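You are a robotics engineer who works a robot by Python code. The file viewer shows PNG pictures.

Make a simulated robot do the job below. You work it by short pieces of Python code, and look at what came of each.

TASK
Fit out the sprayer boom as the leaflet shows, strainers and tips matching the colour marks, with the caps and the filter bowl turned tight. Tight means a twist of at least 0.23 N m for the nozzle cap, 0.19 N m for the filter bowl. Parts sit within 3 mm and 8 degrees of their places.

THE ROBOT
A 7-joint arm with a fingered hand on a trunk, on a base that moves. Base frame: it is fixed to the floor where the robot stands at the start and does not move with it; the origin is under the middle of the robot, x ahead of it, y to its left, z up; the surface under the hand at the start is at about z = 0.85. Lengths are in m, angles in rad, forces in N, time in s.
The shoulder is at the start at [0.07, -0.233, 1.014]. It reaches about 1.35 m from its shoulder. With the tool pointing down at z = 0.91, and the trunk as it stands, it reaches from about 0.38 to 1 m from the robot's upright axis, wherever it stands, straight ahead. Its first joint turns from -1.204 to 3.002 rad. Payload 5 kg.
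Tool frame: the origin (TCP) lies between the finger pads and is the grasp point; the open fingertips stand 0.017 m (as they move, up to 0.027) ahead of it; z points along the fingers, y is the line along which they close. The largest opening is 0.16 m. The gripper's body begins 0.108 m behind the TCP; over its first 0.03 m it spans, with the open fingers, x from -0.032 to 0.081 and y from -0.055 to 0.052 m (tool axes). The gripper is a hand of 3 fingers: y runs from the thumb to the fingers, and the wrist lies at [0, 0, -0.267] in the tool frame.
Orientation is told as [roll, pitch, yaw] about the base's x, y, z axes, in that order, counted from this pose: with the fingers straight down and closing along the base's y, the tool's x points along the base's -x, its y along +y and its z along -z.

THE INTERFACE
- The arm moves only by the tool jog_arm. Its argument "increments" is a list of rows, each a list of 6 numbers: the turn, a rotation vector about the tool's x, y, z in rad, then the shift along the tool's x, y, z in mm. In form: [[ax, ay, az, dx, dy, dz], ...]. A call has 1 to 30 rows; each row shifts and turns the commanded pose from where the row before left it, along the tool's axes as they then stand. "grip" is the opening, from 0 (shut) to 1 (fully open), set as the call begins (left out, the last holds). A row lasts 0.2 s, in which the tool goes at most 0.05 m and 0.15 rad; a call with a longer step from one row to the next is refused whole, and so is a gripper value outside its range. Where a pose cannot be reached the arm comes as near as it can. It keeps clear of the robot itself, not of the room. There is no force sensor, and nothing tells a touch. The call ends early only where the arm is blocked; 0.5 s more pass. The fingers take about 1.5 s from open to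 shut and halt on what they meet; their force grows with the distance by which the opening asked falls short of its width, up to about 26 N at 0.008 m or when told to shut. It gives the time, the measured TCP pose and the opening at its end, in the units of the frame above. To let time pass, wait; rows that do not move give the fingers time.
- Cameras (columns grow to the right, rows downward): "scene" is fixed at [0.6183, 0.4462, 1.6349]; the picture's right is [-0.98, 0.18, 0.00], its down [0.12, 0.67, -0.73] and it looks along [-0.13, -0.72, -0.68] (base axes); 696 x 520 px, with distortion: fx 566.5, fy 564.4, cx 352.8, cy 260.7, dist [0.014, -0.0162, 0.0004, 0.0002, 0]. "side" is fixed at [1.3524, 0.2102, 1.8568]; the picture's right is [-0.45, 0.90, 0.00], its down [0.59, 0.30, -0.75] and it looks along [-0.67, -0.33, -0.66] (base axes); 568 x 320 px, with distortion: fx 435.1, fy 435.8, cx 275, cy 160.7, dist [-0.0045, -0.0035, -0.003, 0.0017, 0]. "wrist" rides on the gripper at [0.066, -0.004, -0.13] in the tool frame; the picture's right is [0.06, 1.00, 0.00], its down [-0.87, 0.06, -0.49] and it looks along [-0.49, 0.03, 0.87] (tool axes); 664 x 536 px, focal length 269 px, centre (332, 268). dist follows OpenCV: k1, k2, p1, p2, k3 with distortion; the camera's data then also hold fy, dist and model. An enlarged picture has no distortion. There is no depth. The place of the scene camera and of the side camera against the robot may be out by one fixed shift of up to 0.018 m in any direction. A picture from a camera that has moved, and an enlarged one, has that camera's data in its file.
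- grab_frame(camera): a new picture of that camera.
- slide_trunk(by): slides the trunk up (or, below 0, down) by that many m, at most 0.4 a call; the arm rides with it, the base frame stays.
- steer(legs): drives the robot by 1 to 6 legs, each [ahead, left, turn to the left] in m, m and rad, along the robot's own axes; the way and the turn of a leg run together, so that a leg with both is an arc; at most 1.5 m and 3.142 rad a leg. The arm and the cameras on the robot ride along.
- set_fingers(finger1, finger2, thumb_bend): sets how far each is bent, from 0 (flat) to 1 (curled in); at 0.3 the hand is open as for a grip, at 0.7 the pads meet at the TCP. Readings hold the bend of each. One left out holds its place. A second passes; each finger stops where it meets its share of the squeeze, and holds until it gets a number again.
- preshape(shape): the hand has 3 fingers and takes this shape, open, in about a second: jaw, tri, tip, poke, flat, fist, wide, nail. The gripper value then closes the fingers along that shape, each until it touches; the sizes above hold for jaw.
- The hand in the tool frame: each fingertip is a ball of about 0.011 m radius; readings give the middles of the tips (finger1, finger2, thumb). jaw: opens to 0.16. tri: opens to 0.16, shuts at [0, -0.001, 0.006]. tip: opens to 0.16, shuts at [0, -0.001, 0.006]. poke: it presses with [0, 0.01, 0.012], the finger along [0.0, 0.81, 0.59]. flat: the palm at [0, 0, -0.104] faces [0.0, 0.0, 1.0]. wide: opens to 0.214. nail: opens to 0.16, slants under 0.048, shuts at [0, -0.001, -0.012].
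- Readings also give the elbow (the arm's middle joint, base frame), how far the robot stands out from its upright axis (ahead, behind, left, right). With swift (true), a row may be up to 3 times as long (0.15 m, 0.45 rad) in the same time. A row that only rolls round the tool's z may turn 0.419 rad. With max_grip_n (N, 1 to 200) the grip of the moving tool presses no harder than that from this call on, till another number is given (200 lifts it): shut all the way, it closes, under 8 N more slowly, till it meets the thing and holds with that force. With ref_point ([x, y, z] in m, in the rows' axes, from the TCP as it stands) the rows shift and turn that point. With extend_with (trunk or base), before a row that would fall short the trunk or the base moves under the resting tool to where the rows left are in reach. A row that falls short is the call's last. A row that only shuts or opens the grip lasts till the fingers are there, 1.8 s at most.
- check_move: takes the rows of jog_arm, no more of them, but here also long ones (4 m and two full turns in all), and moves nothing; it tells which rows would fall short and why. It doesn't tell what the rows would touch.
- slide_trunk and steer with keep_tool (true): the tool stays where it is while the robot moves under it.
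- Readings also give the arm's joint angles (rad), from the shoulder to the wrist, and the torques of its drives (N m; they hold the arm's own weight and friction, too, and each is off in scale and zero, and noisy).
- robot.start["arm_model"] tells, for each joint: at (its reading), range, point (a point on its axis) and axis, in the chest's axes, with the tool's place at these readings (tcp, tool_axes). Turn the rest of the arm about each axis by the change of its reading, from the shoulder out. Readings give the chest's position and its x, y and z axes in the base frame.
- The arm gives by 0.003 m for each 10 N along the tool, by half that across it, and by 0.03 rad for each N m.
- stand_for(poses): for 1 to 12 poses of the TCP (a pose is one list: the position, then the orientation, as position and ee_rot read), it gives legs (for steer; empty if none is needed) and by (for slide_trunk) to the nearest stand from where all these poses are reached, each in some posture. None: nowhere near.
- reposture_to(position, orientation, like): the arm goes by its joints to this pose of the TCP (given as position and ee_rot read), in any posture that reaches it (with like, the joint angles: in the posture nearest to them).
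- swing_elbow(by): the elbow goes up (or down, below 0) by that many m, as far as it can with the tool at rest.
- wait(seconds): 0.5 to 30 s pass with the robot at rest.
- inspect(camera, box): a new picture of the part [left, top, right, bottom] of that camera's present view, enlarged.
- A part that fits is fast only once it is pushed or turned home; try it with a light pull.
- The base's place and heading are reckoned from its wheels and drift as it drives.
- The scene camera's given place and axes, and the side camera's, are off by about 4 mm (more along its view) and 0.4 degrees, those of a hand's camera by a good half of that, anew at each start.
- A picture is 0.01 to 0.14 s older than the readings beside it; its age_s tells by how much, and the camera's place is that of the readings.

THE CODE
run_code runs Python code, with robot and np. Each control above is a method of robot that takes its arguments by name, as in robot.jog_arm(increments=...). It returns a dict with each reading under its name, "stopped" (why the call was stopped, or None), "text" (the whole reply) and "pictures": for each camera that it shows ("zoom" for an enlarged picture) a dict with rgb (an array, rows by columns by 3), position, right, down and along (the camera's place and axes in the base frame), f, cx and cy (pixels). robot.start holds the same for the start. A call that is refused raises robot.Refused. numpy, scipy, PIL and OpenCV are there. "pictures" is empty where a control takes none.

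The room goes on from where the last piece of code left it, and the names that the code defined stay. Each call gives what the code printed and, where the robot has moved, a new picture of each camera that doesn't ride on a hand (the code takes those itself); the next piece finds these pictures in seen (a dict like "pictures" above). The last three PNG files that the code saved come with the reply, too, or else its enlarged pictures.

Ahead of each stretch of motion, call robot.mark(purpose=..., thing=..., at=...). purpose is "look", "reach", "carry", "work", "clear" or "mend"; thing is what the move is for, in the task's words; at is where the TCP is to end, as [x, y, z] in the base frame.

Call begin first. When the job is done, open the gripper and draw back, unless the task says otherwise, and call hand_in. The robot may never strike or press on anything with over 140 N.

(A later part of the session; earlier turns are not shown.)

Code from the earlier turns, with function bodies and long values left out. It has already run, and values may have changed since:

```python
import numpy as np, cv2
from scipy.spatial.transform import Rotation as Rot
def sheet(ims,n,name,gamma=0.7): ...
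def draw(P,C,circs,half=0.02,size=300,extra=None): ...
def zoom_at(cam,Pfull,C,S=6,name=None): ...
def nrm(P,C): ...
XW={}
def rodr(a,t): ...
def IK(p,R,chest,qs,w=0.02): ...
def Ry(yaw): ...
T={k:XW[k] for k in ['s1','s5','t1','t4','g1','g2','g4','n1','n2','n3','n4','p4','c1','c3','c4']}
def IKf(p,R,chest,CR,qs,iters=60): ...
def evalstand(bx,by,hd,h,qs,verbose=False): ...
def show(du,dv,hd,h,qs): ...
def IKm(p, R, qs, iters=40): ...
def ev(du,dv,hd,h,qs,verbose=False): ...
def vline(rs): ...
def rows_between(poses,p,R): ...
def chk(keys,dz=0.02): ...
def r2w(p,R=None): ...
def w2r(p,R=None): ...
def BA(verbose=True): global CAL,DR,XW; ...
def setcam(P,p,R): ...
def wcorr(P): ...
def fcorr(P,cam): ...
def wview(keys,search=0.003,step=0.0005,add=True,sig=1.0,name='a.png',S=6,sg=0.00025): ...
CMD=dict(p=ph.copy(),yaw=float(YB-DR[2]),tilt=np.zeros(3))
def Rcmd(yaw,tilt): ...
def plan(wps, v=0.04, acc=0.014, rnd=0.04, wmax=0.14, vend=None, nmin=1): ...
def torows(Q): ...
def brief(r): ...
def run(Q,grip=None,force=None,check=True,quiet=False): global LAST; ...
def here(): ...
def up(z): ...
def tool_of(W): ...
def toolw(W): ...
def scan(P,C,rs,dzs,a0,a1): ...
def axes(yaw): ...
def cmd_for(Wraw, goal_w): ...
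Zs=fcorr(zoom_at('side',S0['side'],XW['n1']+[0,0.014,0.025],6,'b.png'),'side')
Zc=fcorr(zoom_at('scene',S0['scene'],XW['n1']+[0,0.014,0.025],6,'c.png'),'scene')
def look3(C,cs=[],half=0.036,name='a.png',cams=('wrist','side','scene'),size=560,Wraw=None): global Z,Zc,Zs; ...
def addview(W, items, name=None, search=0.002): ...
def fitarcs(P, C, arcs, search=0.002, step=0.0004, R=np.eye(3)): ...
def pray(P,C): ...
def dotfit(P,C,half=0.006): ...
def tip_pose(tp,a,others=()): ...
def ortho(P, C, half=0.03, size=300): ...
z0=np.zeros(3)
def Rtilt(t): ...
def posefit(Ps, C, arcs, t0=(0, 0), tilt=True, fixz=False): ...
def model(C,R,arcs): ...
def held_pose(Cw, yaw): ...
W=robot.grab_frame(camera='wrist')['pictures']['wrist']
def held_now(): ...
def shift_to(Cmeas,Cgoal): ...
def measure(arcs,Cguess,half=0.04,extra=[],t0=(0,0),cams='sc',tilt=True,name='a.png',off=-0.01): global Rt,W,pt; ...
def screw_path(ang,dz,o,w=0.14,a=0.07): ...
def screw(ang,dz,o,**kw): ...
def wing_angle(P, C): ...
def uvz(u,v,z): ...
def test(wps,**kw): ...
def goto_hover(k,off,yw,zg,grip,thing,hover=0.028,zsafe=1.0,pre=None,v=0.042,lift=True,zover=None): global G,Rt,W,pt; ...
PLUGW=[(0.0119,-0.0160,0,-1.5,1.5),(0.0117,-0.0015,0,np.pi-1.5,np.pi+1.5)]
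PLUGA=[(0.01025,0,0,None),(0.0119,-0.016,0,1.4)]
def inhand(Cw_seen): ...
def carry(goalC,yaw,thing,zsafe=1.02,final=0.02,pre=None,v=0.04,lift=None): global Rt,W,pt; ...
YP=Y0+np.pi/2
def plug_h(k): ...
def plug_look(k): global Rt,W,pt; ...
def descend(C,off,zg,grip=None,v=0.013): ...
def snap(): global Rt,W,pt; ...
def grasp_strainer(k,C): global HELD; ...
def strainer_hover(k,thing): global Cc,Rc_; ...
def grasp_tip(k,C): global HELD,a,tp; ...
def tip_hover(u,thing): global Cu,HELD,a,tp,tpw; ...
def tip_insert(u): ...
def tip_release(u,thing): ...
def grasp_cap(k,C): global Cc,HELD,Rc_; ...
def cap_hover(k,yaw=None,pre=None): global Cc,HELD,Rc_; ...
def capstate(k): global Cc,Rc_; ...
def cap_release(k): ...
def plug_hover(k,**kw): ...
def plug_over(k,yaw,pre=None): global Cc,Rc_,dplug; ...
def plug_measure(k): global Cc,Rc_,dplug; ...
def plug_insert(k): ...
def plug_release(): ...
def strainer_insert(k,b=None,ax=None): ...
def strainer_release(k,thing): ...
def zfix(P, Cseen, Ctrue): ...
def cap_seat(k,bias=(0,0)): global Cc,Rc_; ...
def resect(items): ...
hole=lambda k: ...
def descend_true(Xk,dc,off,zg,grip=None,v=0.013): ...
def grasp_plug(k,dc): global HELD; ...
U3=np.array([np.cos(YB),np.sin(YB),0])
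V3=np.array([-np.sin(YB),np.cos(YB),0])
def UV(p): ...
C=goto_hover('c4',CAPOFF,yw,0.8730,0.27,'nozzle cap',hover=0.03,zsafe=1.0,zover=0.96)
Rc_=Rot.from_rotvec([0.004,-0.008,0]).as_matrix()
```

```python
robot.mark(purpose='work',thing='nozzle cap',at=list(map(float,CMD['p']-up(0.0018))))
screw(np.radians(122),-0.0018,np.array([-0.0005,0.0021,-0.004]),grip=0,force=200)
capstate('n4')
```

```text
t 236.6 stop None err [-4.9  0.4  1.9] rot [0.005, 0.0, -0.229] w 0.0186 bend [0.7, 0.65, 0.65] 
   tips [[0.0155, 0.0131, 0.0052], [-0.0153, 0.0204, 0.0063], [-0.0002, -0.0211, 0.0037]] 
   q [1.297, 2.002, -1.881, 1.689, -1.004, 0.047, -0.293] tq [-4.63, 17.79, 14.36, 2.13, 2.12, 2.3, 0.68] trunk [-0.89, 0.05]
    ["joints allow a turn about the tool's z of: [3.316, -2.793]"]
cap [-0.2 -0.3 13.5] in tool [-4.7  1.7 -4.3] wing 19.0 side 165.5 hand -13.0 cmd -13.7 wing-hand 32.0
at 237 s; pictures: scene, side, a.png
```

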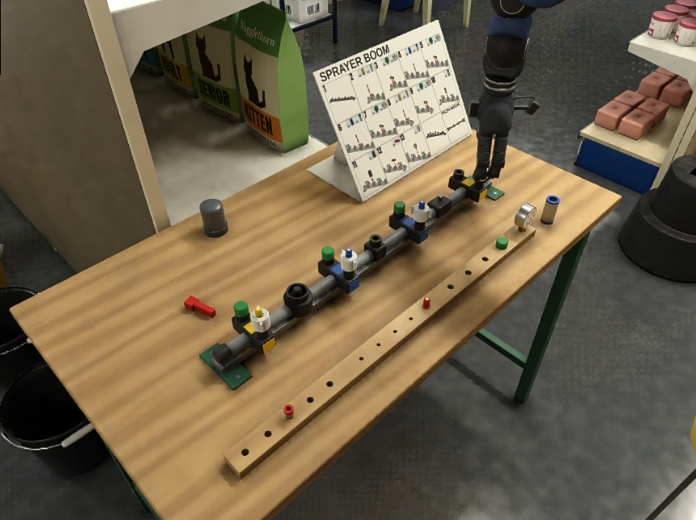

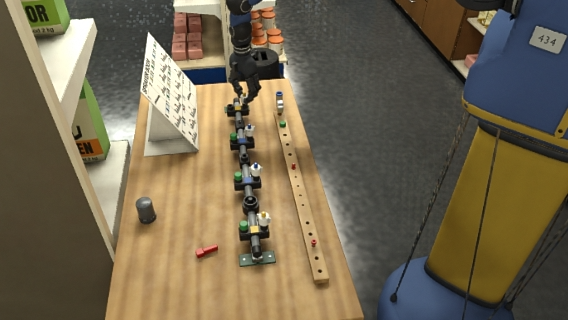

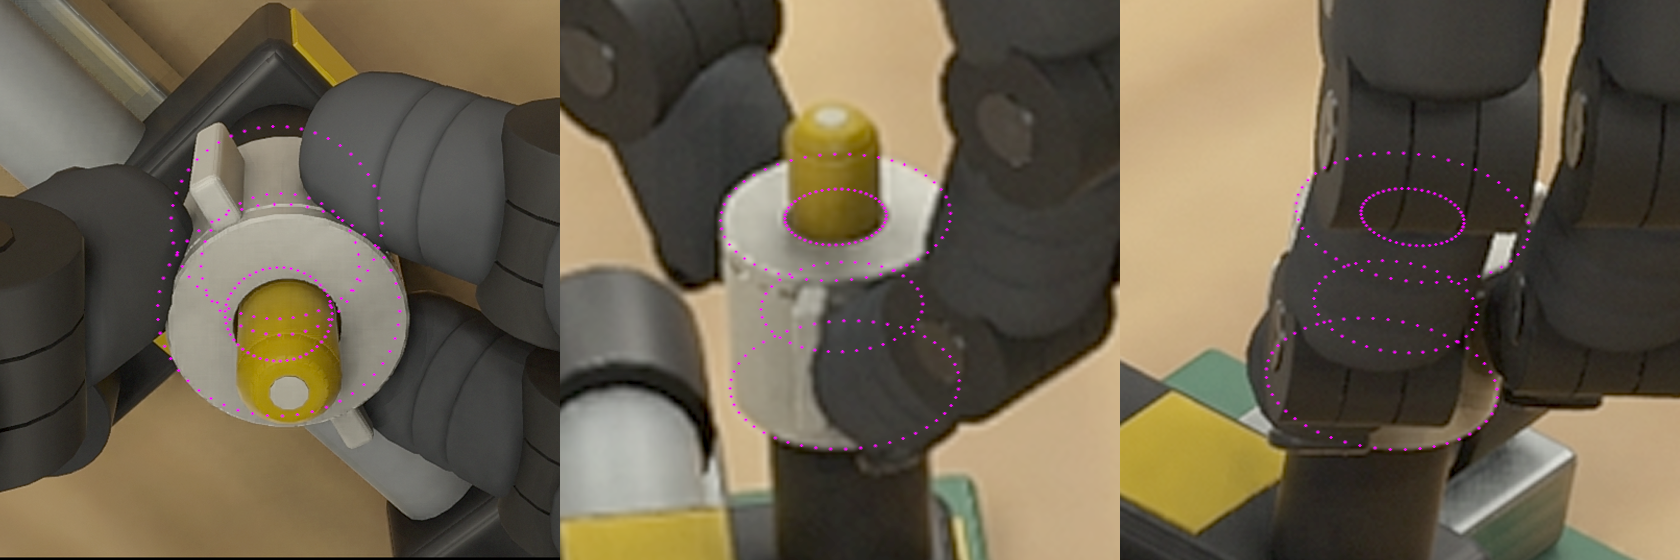

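```python
cap_release('n4')
```

```text
t 237.9 stop None err [-1.2 -0.6  0.8] rot [0.006, 0.003, -0.236] w 0.0482 bend [0.57, 0.58, 0.58] 
   tips [[0.0154, 0.036, 0.0053], [-0.0153, 0.0342, 0.007], [0.001, -0.0361, 0.0046]] 
   q [1.299, 2.0, -1.88, 1.689, -1.005, 0.047, -0.283] tq [-8.49, 23.93, 12.44, -0.83, 0.21, 0.0, 0.15] trunk [-0.89, 0.05]
    ["joints allow a turn about the tool's z of: [3.316, -2.793]"]
cap [-0.  -0.1 13.6] in tool [-0.6  0.6 -5. ] wing 19.0 side 55.0 hand -13.5 cmd -13.7 wing-hand 32.5
at 238 s; pictures: scene, side, a.png, b.png
```

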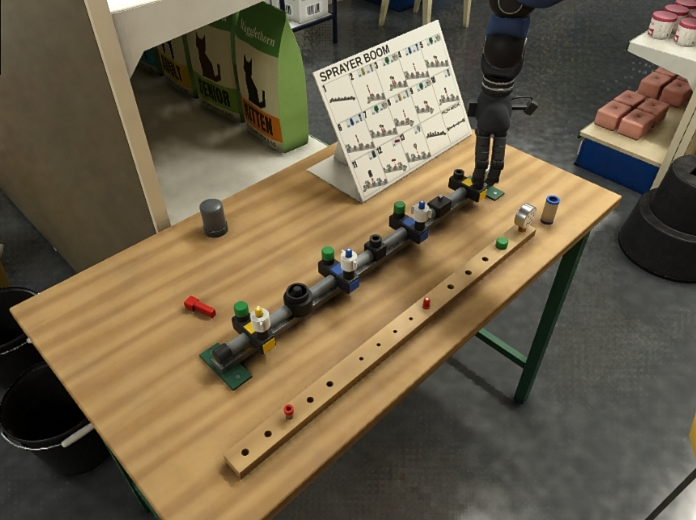

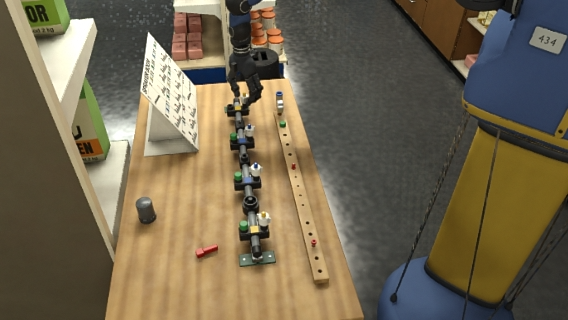

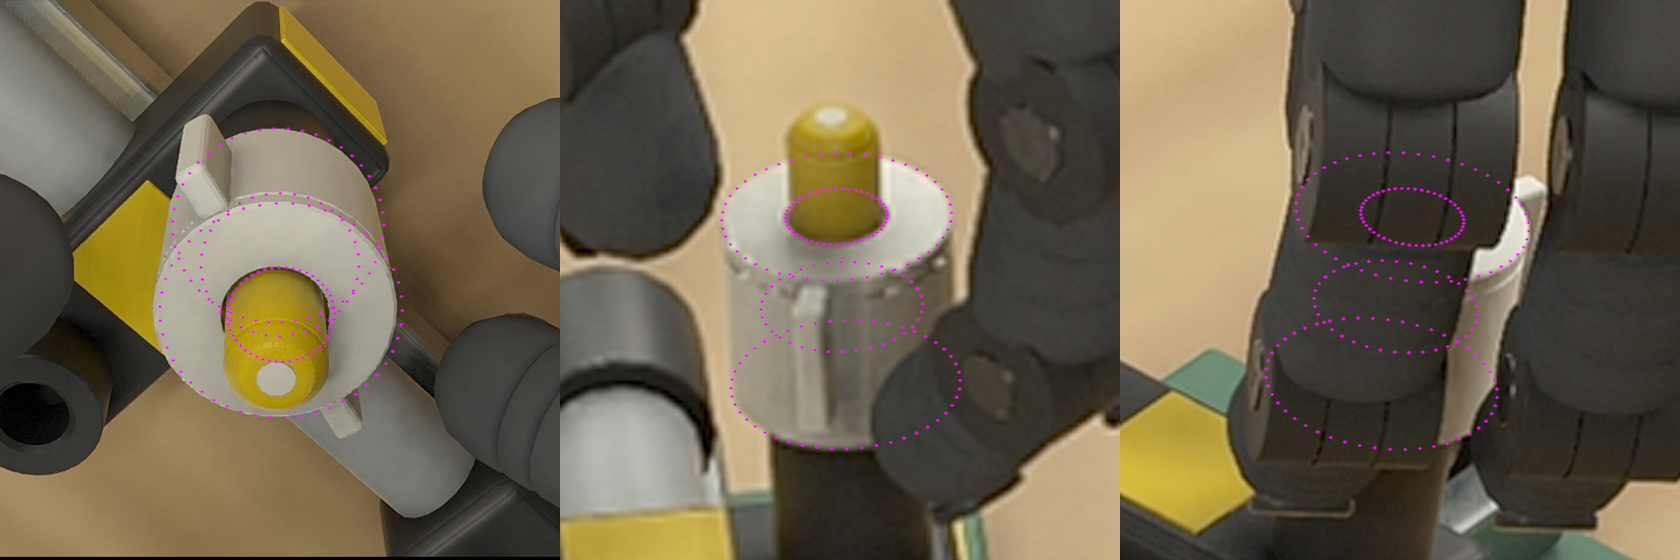

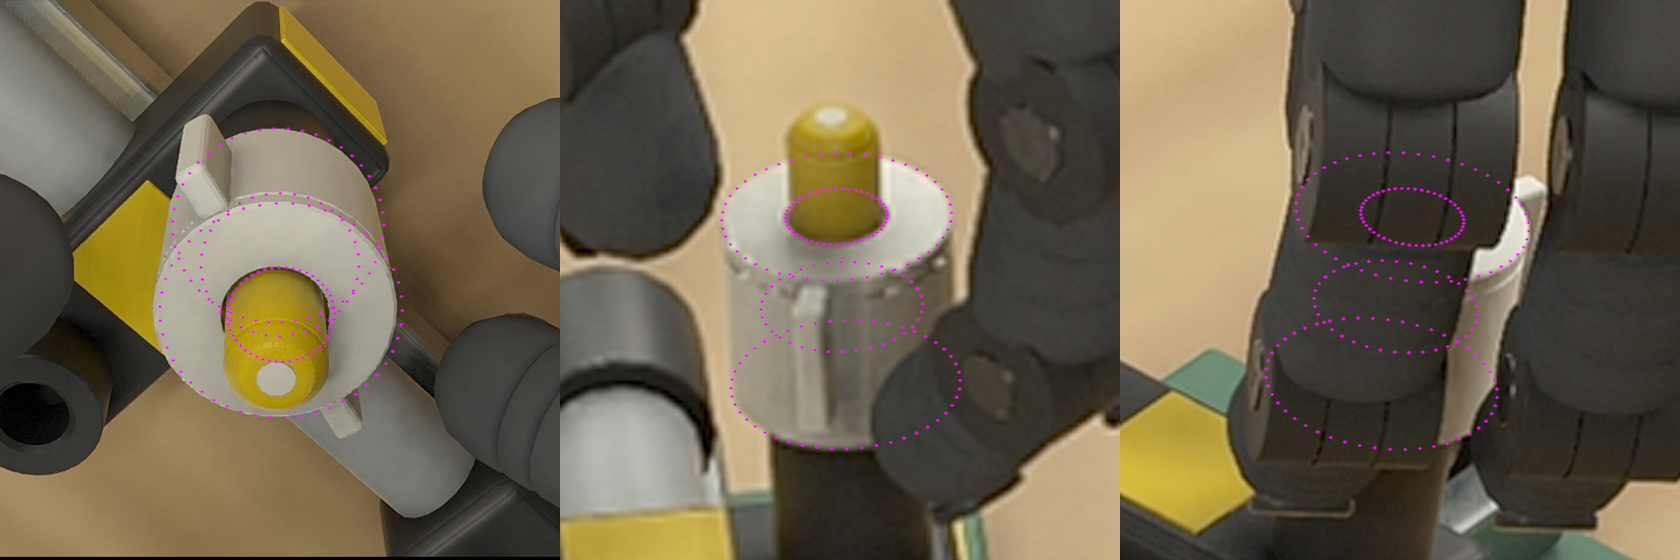

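```python
C=plug_hover('g4')
dc=resect([(XW['g4'],'plug'),(hole('g3'),'hole'),(hole('g2'),'hole')])
WG=W
```

```text
rows 12
t 241.4 stop None err [-0.3 -1.6  0.4] rot [0.006, -0.003, 0.602] w 0.04 bend [0.6, 0.6, 0.6] 
   tips [[0.0153, 0.0304, 0.006], [-0.0146, 0.0297, 0.0055], [-0.0004, -0.0323, 0.0048]] 
   q [1.208, 2.056, -1.957, 2.039, -0.859, -0.145, -0.909] tq [-11.97, 26.34, 9.05, 1.83, 0.31, 0.02, 0.24] trunk [-0.89, 0.05]
    ["joints allow a turn about the tool's z of: [4.014, -2.094]"]
seen-model [ 1.71 -0.47  0.  ] in tool [-3.32  2.25 29.43] tool-goal [-1.06 -1.66 27.29]
outline [ 1.07 -0.81  0.  ] [-2.59  2.33 29.43]
camera offset [-0.81  0.93 -0.45] [0.14 0.19 0.16]
at 241 s; pictures: scene, side, a.png
```

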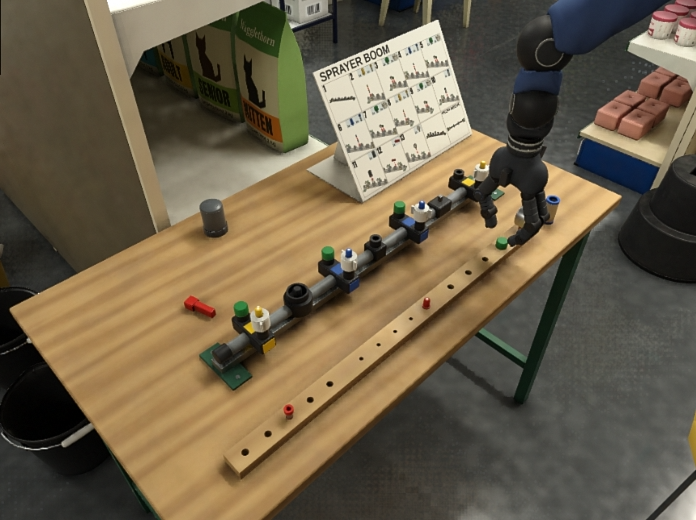

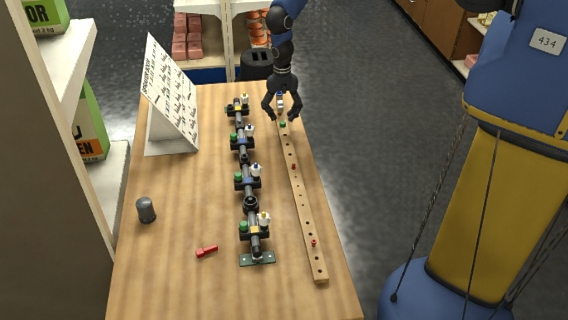

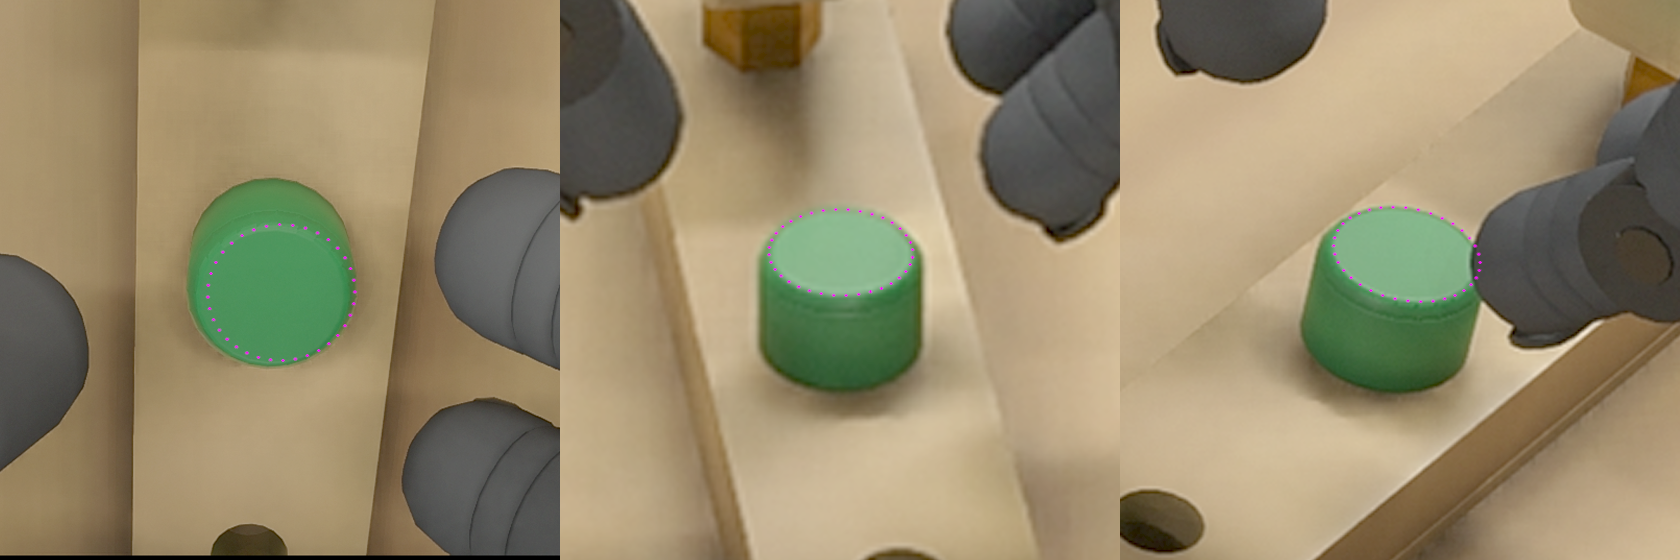

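```python
print(T)
def PW(U,V,z): return U3*U+V3*V+up(z)
Wc=wcorr(W)
def wz(C,half,dc=None):
    Wc=wcorr(W); d=np.dot(C-Wc['position'],Wc['along']); P=wcorr(zoom_at('wrist',Wc,C,float(np.clip(536/(2*half*269/d),1.0,6))))
    if dc is not None: P=dict(P); P['position']=np.array(P['position'])+dc
    return P
GA1=wz(PW(-0.135,-0.398,0.90),0.04,dc); VA1=wz(PW(-0.063,-0.558,0.91),0.05,dc); FE1=wz(PW(-0.225,-0.387,0.89),0.04,dc)
sheet([np.asarray(P['rgb']) for P in (W,GA1,VA1,FE1)],2,'a.png',0.6)
```

```text
{'s1': array([ 0.701 , -0.0001,  0.8927]), 's5': array([ 0.5627, -0.0956,  0.8927]), 't1': array([ 0.5034, -0.1366,  0.8916]), 't4': array([ 0.3998, -0.2082,  0.8915]), 'g1': array([ 0.3058, -0.2732,  0.8863]), 'g2': array([ 0.2603, -0.3045,  0.8864]), 'g4': array([ 0.1697, -0.3671,  0.8864]), 'n1': array([ 0.6609, -0.1881,  0.9408]), 'n2': array([ 0.4963, -0.3019,  0.9407]), 'n3': array([ 0.3316, -0.4157,  0.9408]), 'n4': array([ 0.167 , -0.5294,  0.9407]), 'p4': array([ 0.1989, -0.5755,  0.9167]), 'c1': array([ 0.7821, -0.0558,  0.8765]), 'c3': array([ 0.8506, -0.4887,  0.8765]), 'c4': array([ 0.1028, -0.7114,  0.8765]), 'fe': array([ 0.033, -0.449,  0.9  ]), 'gauge': array([ 0.115, -0.405,  0.91 ]), 'bowl': array([ 0.745, -0.54 ,  0.9  ]), 'c2': array([ 0.6975, -0.3821,  0.8765]), 'g3': array([ 0.2151, -0.3358,  0.8864]), 'gs': array([ 0.4299, -0.3819,  0.9187]), 'p1': array([ 0.6928, -0.2345,  0.9167]), 'p2': array([ 0.5281, -0.3482,  0.9167]), 'p3': array([ 0.3635, -0.4618,  0.9167]), 's2': array([ 0.6665, -0.024 ,  0.8927]), 's3': array([ 0.6319, -0.0478,  0.8927]), 's4': array([ 0.5973, -0.0718,  0.8927]), 't2': array([ 0.469 , -0.1604,  0.8915]), 't3': array([ 0.4344, -0.1842,  0.8915]), 't5': array([ 0.3654, -0.232 ,  0.8915])}
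at 241 s; pictures: a.png
```

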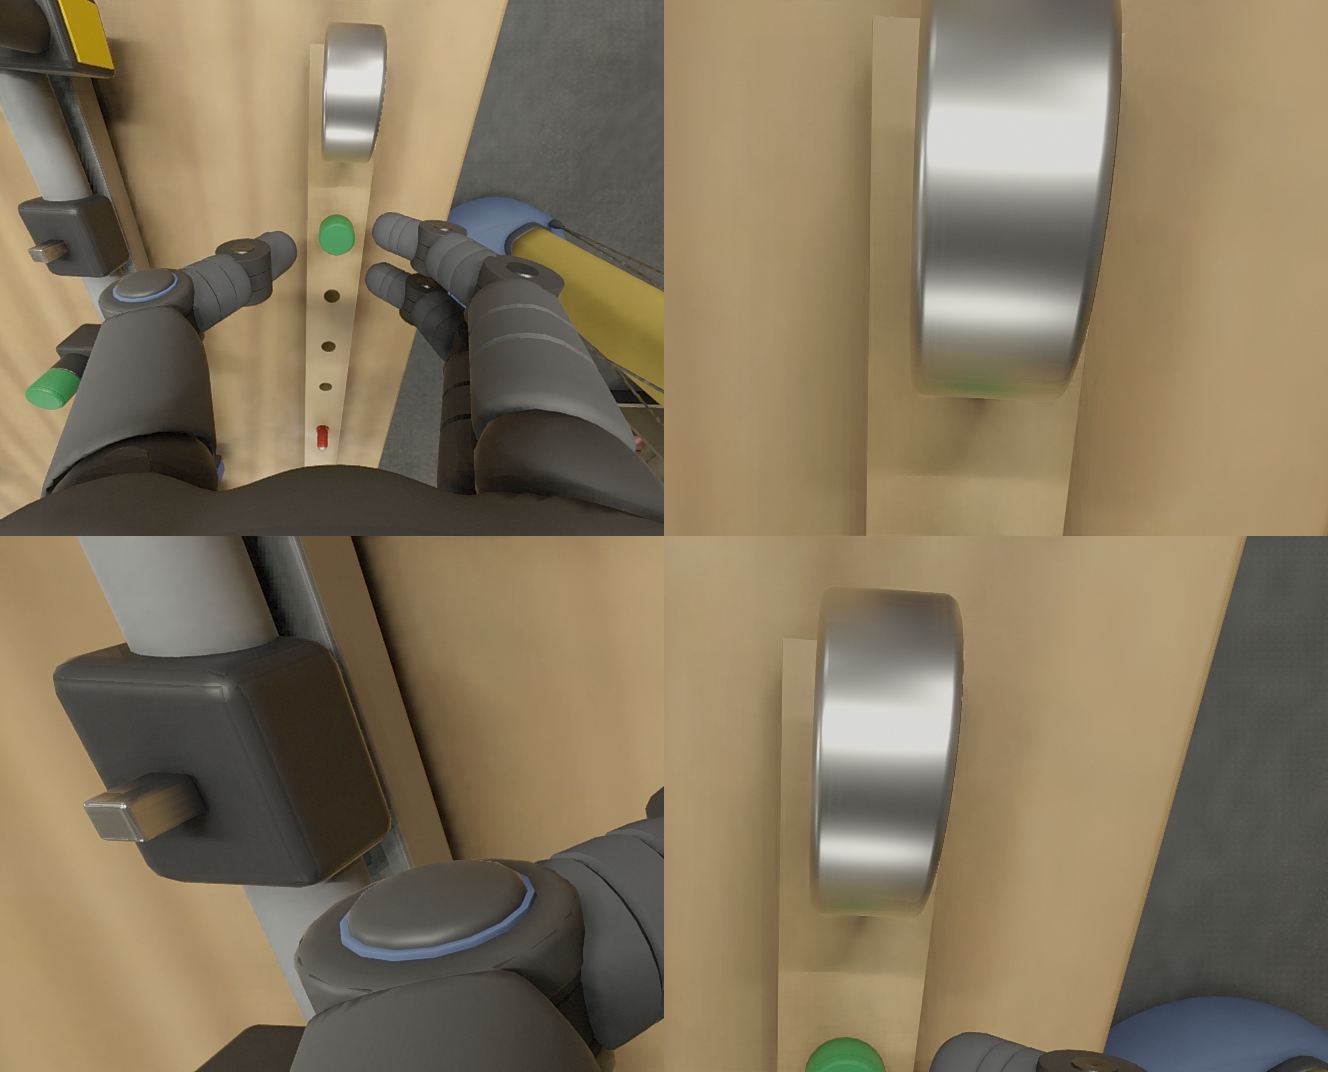

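```python
VA1b=wz(PW(-0.063,-0.558,0.92),0.022,dc)
print(grasp_plug('g4',dc))
hp=held_pose(XW['p4']+up(0.038),YP); print(test([(np.r_[CMD['p'][:2],1.025],CMD['yaw'],z0),(np.r_[hp[0][:2],1.025],YP,z0),hp,(hp[0]-up(0.03),YP,z0)]))
```

```text
corr [  1.87   0.73 -26.23]
t 242.5 stop None err [ 0.3 -2.3 -0.1] rot [0.001, 0.004, 0.611] w 0.04 bend [0.6, 0.6, 0.6] 
   tips [[0.0153, 0.0304, 0.006], [-0.0146, 0.0297, 0.0055], [-0.0004, -0.0323, 0.0048]] 
   q [1.204, 2.014, -2.011, 2.014, -0.798, -0.168, -0.916] tq [-10.37, 27.5, 8.81, 2.29, 0.15, -0.14, 0.03] trunk [-0.885, 0.055]
    ["joints allow a turn about the tool's z of: [4.014, -2.094]"]
t 244.3 stop None err [ 0.1 -2.3 -0.4] rot [0.001, 0.004, 0.611] w 0.0151 bend [0.67, 0.68, 0.66] 
   tips [[0.0151, 0.0163, 0.0061], [-0.0144, 0.0153, 0.0061], [-0.0003, -0.0177, 0.0042]] 
   q [1.204, 2.014, -2.012, 2.014, -0.798, -0.168, -0.916] tq [-8.73, 27.12, 9.19, 3.25, 0.03, -0.07, 0.19] trunk [-0.885, 0.055]
    ["joints allow a turn about the tool's z of: [4.014, -2.094]"]
in tool [-0.5  3.1  2.8]
moved [-0.8 -1.9 -1.6] [-0.004  -0.1009 -0.9949]
0.0021029177344024075
every row is in reach
at 244 s; pictures: scene, side, b.png
```

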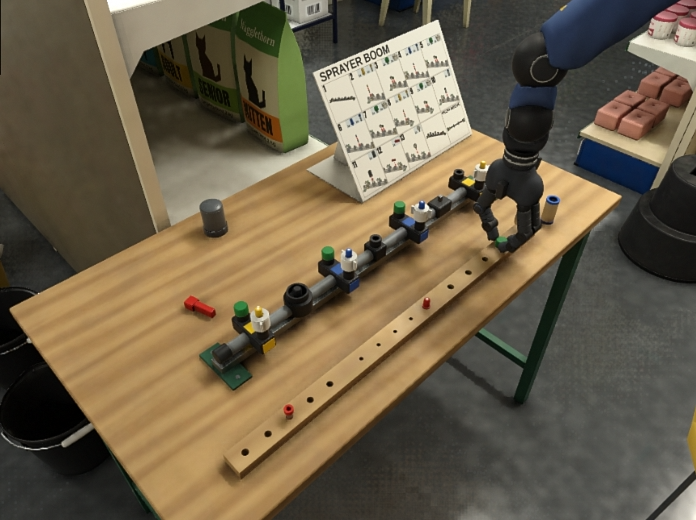

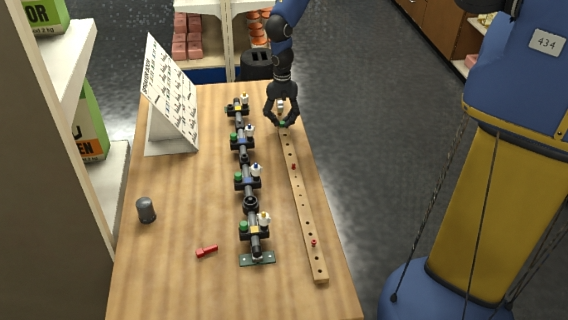

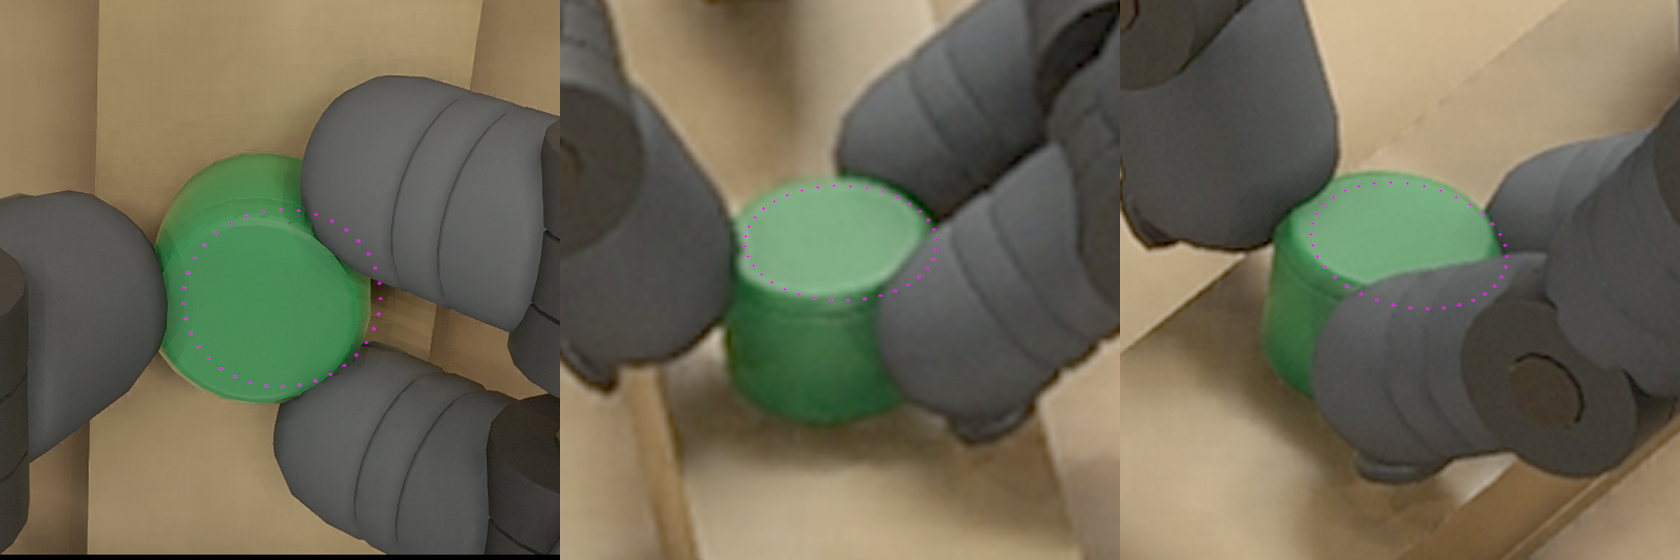

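```python
print(PLUGA,PLUGW)
C2,R2=posefit([Zs,Zc],XW['g4']+up(0.0005),PLUGA)
ax=R2[:,2]
def ring(C,ax,r,n=48):
    ax=ax/np.linalg.norm(ax); e1=np.cross(ax,[1.,0,0] if abs(ax[0])<0.9 else [0,1.,0]); e1/=np.linalg.norm(e1); e2=np.cross(ax,e1); t=np.linspace(0,2*np.pi,n,endpoint=False)
    return (C+r*np.outer(np.cos(t),e1)+r*np.outer(np.sin(t),e2),)
sheet([draw(P,XW['g4']-up(0.006),[ring(C2,ax,.01025),ring(C2-ax*0.016,ax,.0119),ring(C2-ax*0.002,ax,.0119)],0.02,700) for P in (Zs,Zc)],2,'a.png',0.55)
```

```text
[(0.01025, 0, 0, None), (0.0119, -0.016, 0, 1.4)] [(0.0119, -0.016, 0, -1.5, 1.5), (0.0117, -0.0015, 0, 1.6415926535897931, 4.641592653589793)]
at 244 s; pictures: a.png
```

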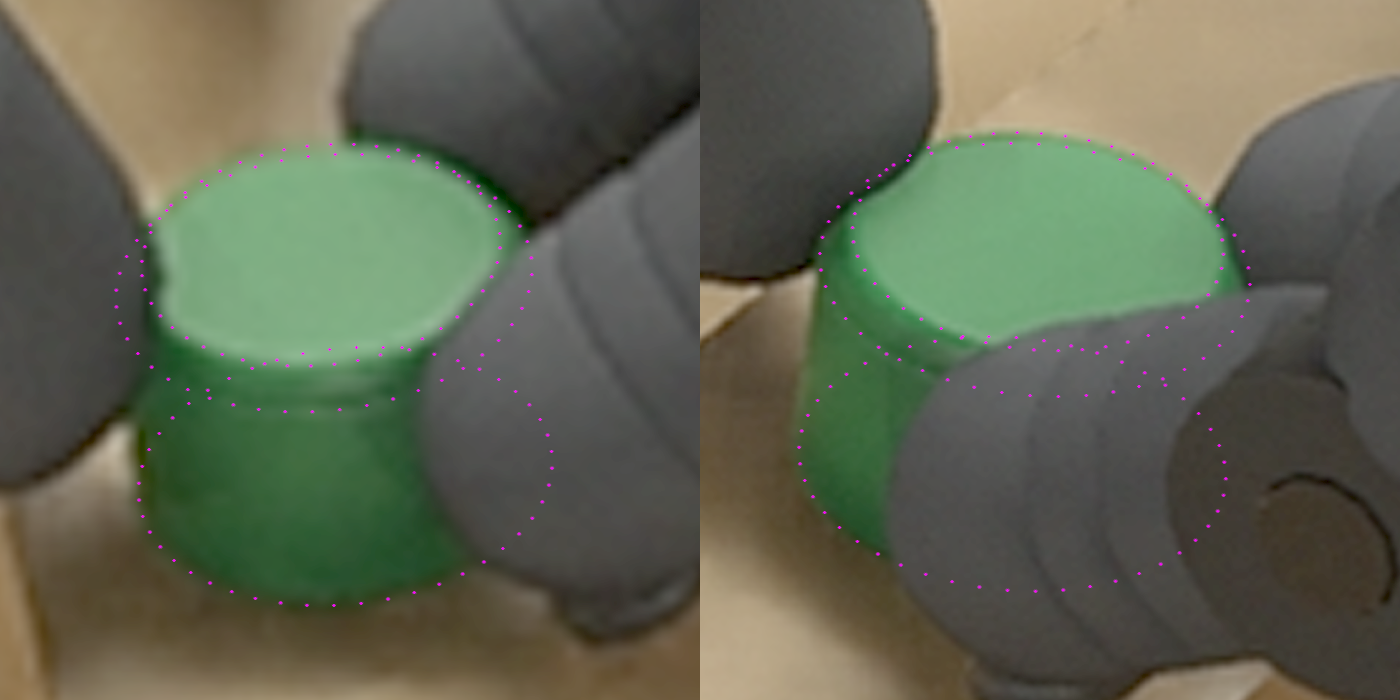

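```python
hp=held_pose(XW['p4']+up(0.038),YP); p0=CMD['p'].copy(); y0=CMD['yaw']
robot.mark(purpose='carry',thing='green plug',at=list(map(float,hp[0]-up(0.022))))
p1=p0+V3*0.0014
Q=plan([(p1+up(0.001),y0,z0),(np.r_[p1[:2],1.025],y0+0.05*(YP-y0),z0),(np.r_[hp[0][:2],1.025],YP-0.02*(YP-y0),hp[2]),hp],v=0.04,acc=0.010,vend=0.008,rnd=[0.001,0.06,0.03])
Q=np.vstack([np.r_[p1+up(0.0005),y0,0,0,0],Q]); print(len(Q))
run(Q); plug_measure('p4')
```

```text
20
t 249.2 stop None err [-1.1 -2.   0.1] rot [0.001, -0.001, 2.176] w 0.0153 bend [0.67, 0.68, 0.66] 
   tips [[0.0151, 0.0163, 0.0061], [-0.0144, 0.0153, 0.0061], [-0.0003, -0.0177, 0.0042]] 
   q [0.946, 1.911, -1.648, 1.604, -0.892, 0.168, -2.634] tq [-0.88, 48.47, 10.56, -3.73, 0.26, 0.13, 0.18] trunk [-0.885, 0.055]
    ["joints allow a turn about the tool's z of: [5.76, -0.349]"]
wrist [-0.8 -1.8 38.8] scene head [-0.2 -1.2 38.8] scene spigot [-1.4 -1.8 38.8] tri [-0.7 -1.8 38.5] 0.2
aim error [-1.5 -2.2 38.5]
at 249 s; pictures: scene, side, a.png
```

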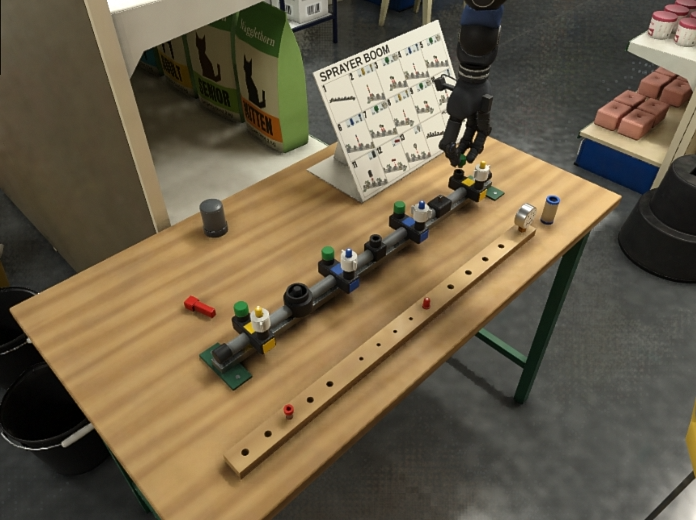

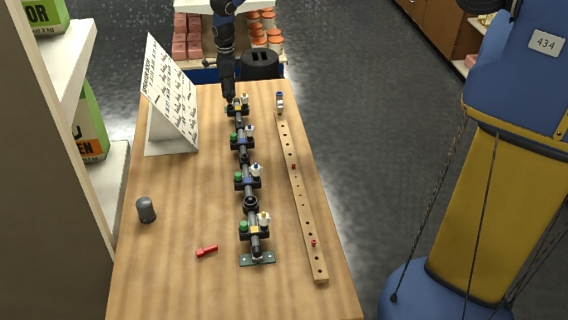

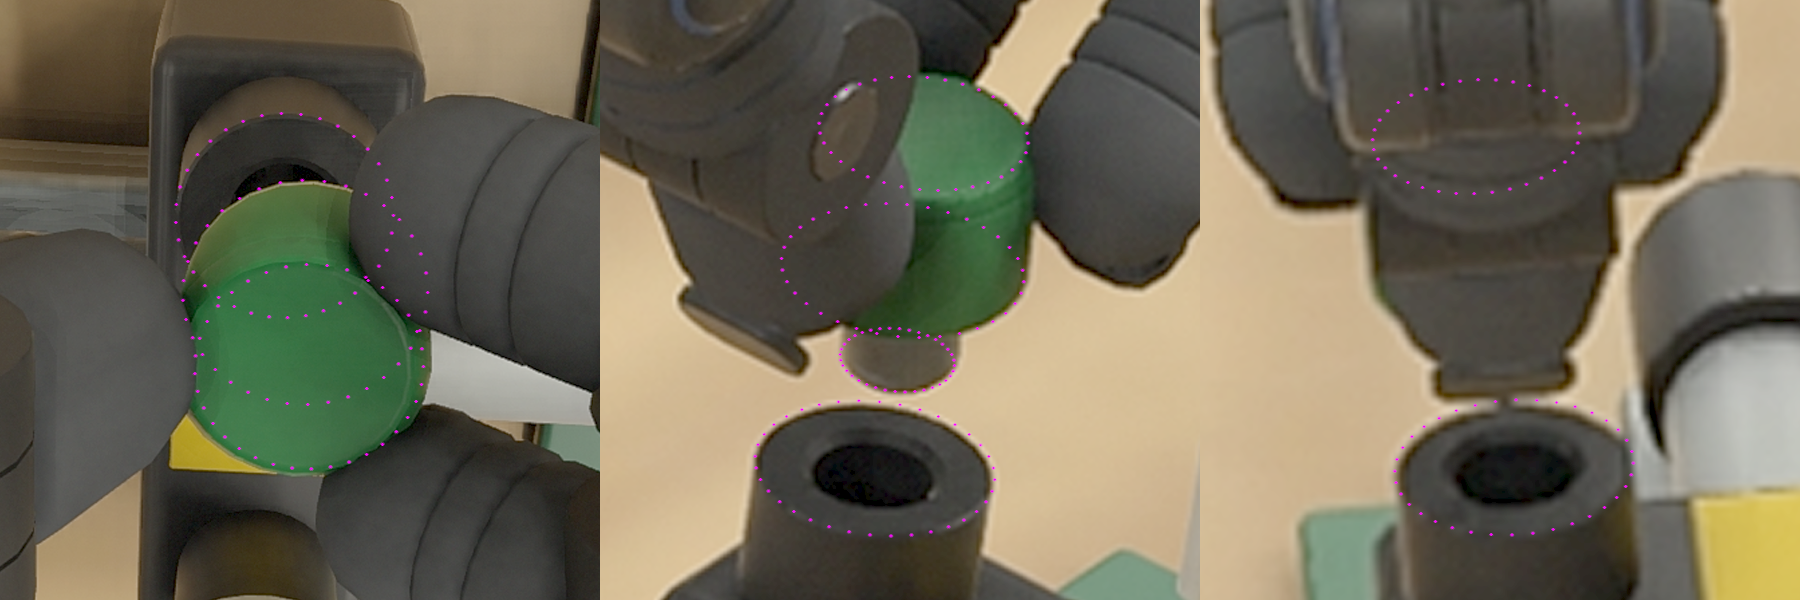

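```python
dplug=np.array([-0.0016,-0.00225,0.0385])
seat=plug_insert('p4')
```

```text
t 251.9 stop None err [ 0.1 -1.2  6.5] rot [0.002, 0.003, 2.178] w 0.0162 bend [0.67, 0.68, 0.66] 
   tips [[0.0151, 0.0167, 0.0061], [-0.015, 0.0156, 0.0046], [0.0004, -0.016, 0.0034]] 
   q [0.932, 1.881, -1.684, 1.583, -0.836, 0.168, -2.621] tq [-4.59, 37.38, 5.55, -2.69, 0.38, 0.07, 0.12] trunk [-0.885, 0.055]
    ["joints allow a turn about the tool's z of: [5.934, -0.349]"]
gap mm -0.4
at 252 s; pictures: scene, side, a.png
```

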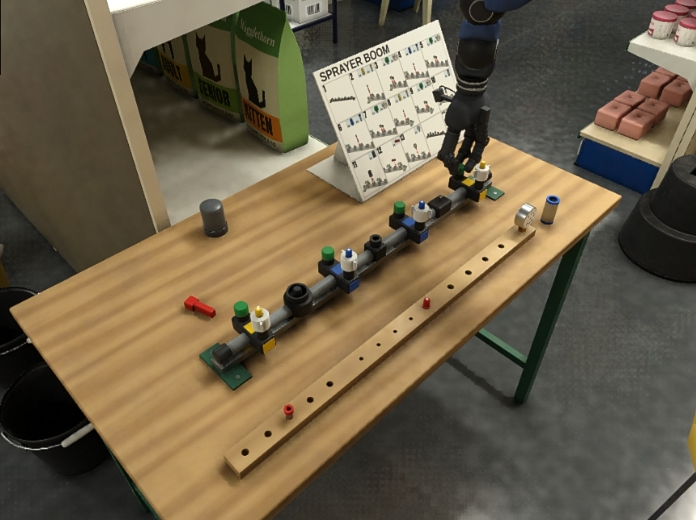

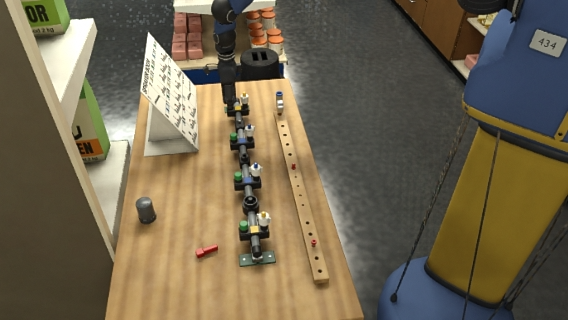

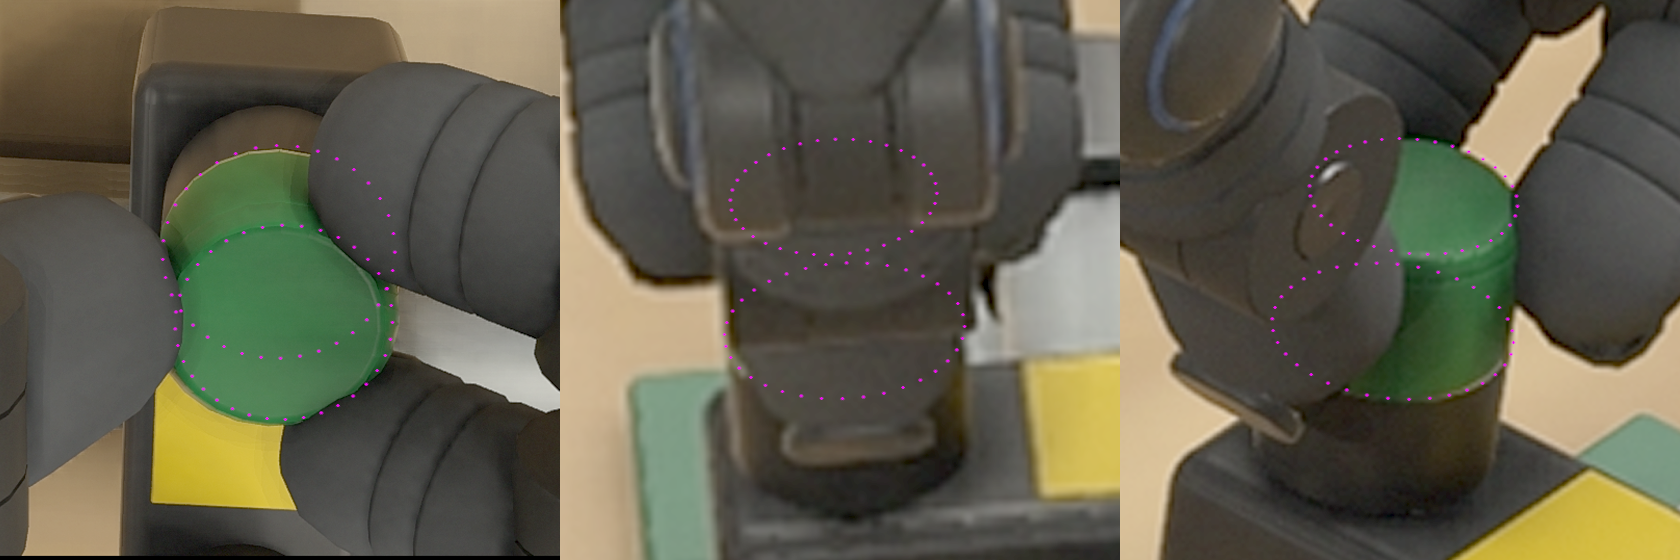

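```python
plug_release(); snap()
L=[robot.inspect(camera='scene',box=b)['pictures']['zoom']['rgb'] for b in ([345,130,415,200],[400,100,470,170])]
look3(PW(-0.225,-0.387,0.885),[],0.045,'a.png',cams=('side','scene'),size=700); FEs,FEc=Zs,Zc
look3(PW(0.337,-0.558,0.91),[],0.04,'b.png',cams=('side','scene'),size=700); FHs,FHc=Zs,Zc
print([np.asarray(l).shape for l in L])
sheet([cv2.resize(np.asarray(l),(800,800),interpolation=cv2.INTER_CUBIC) for l in L],2,'c.png',1.0)
```

```text
[(517, 696, 3), (517, 696, 3)]
at 254 s; pictures: scene, side, a.png, b.png, c.png
```

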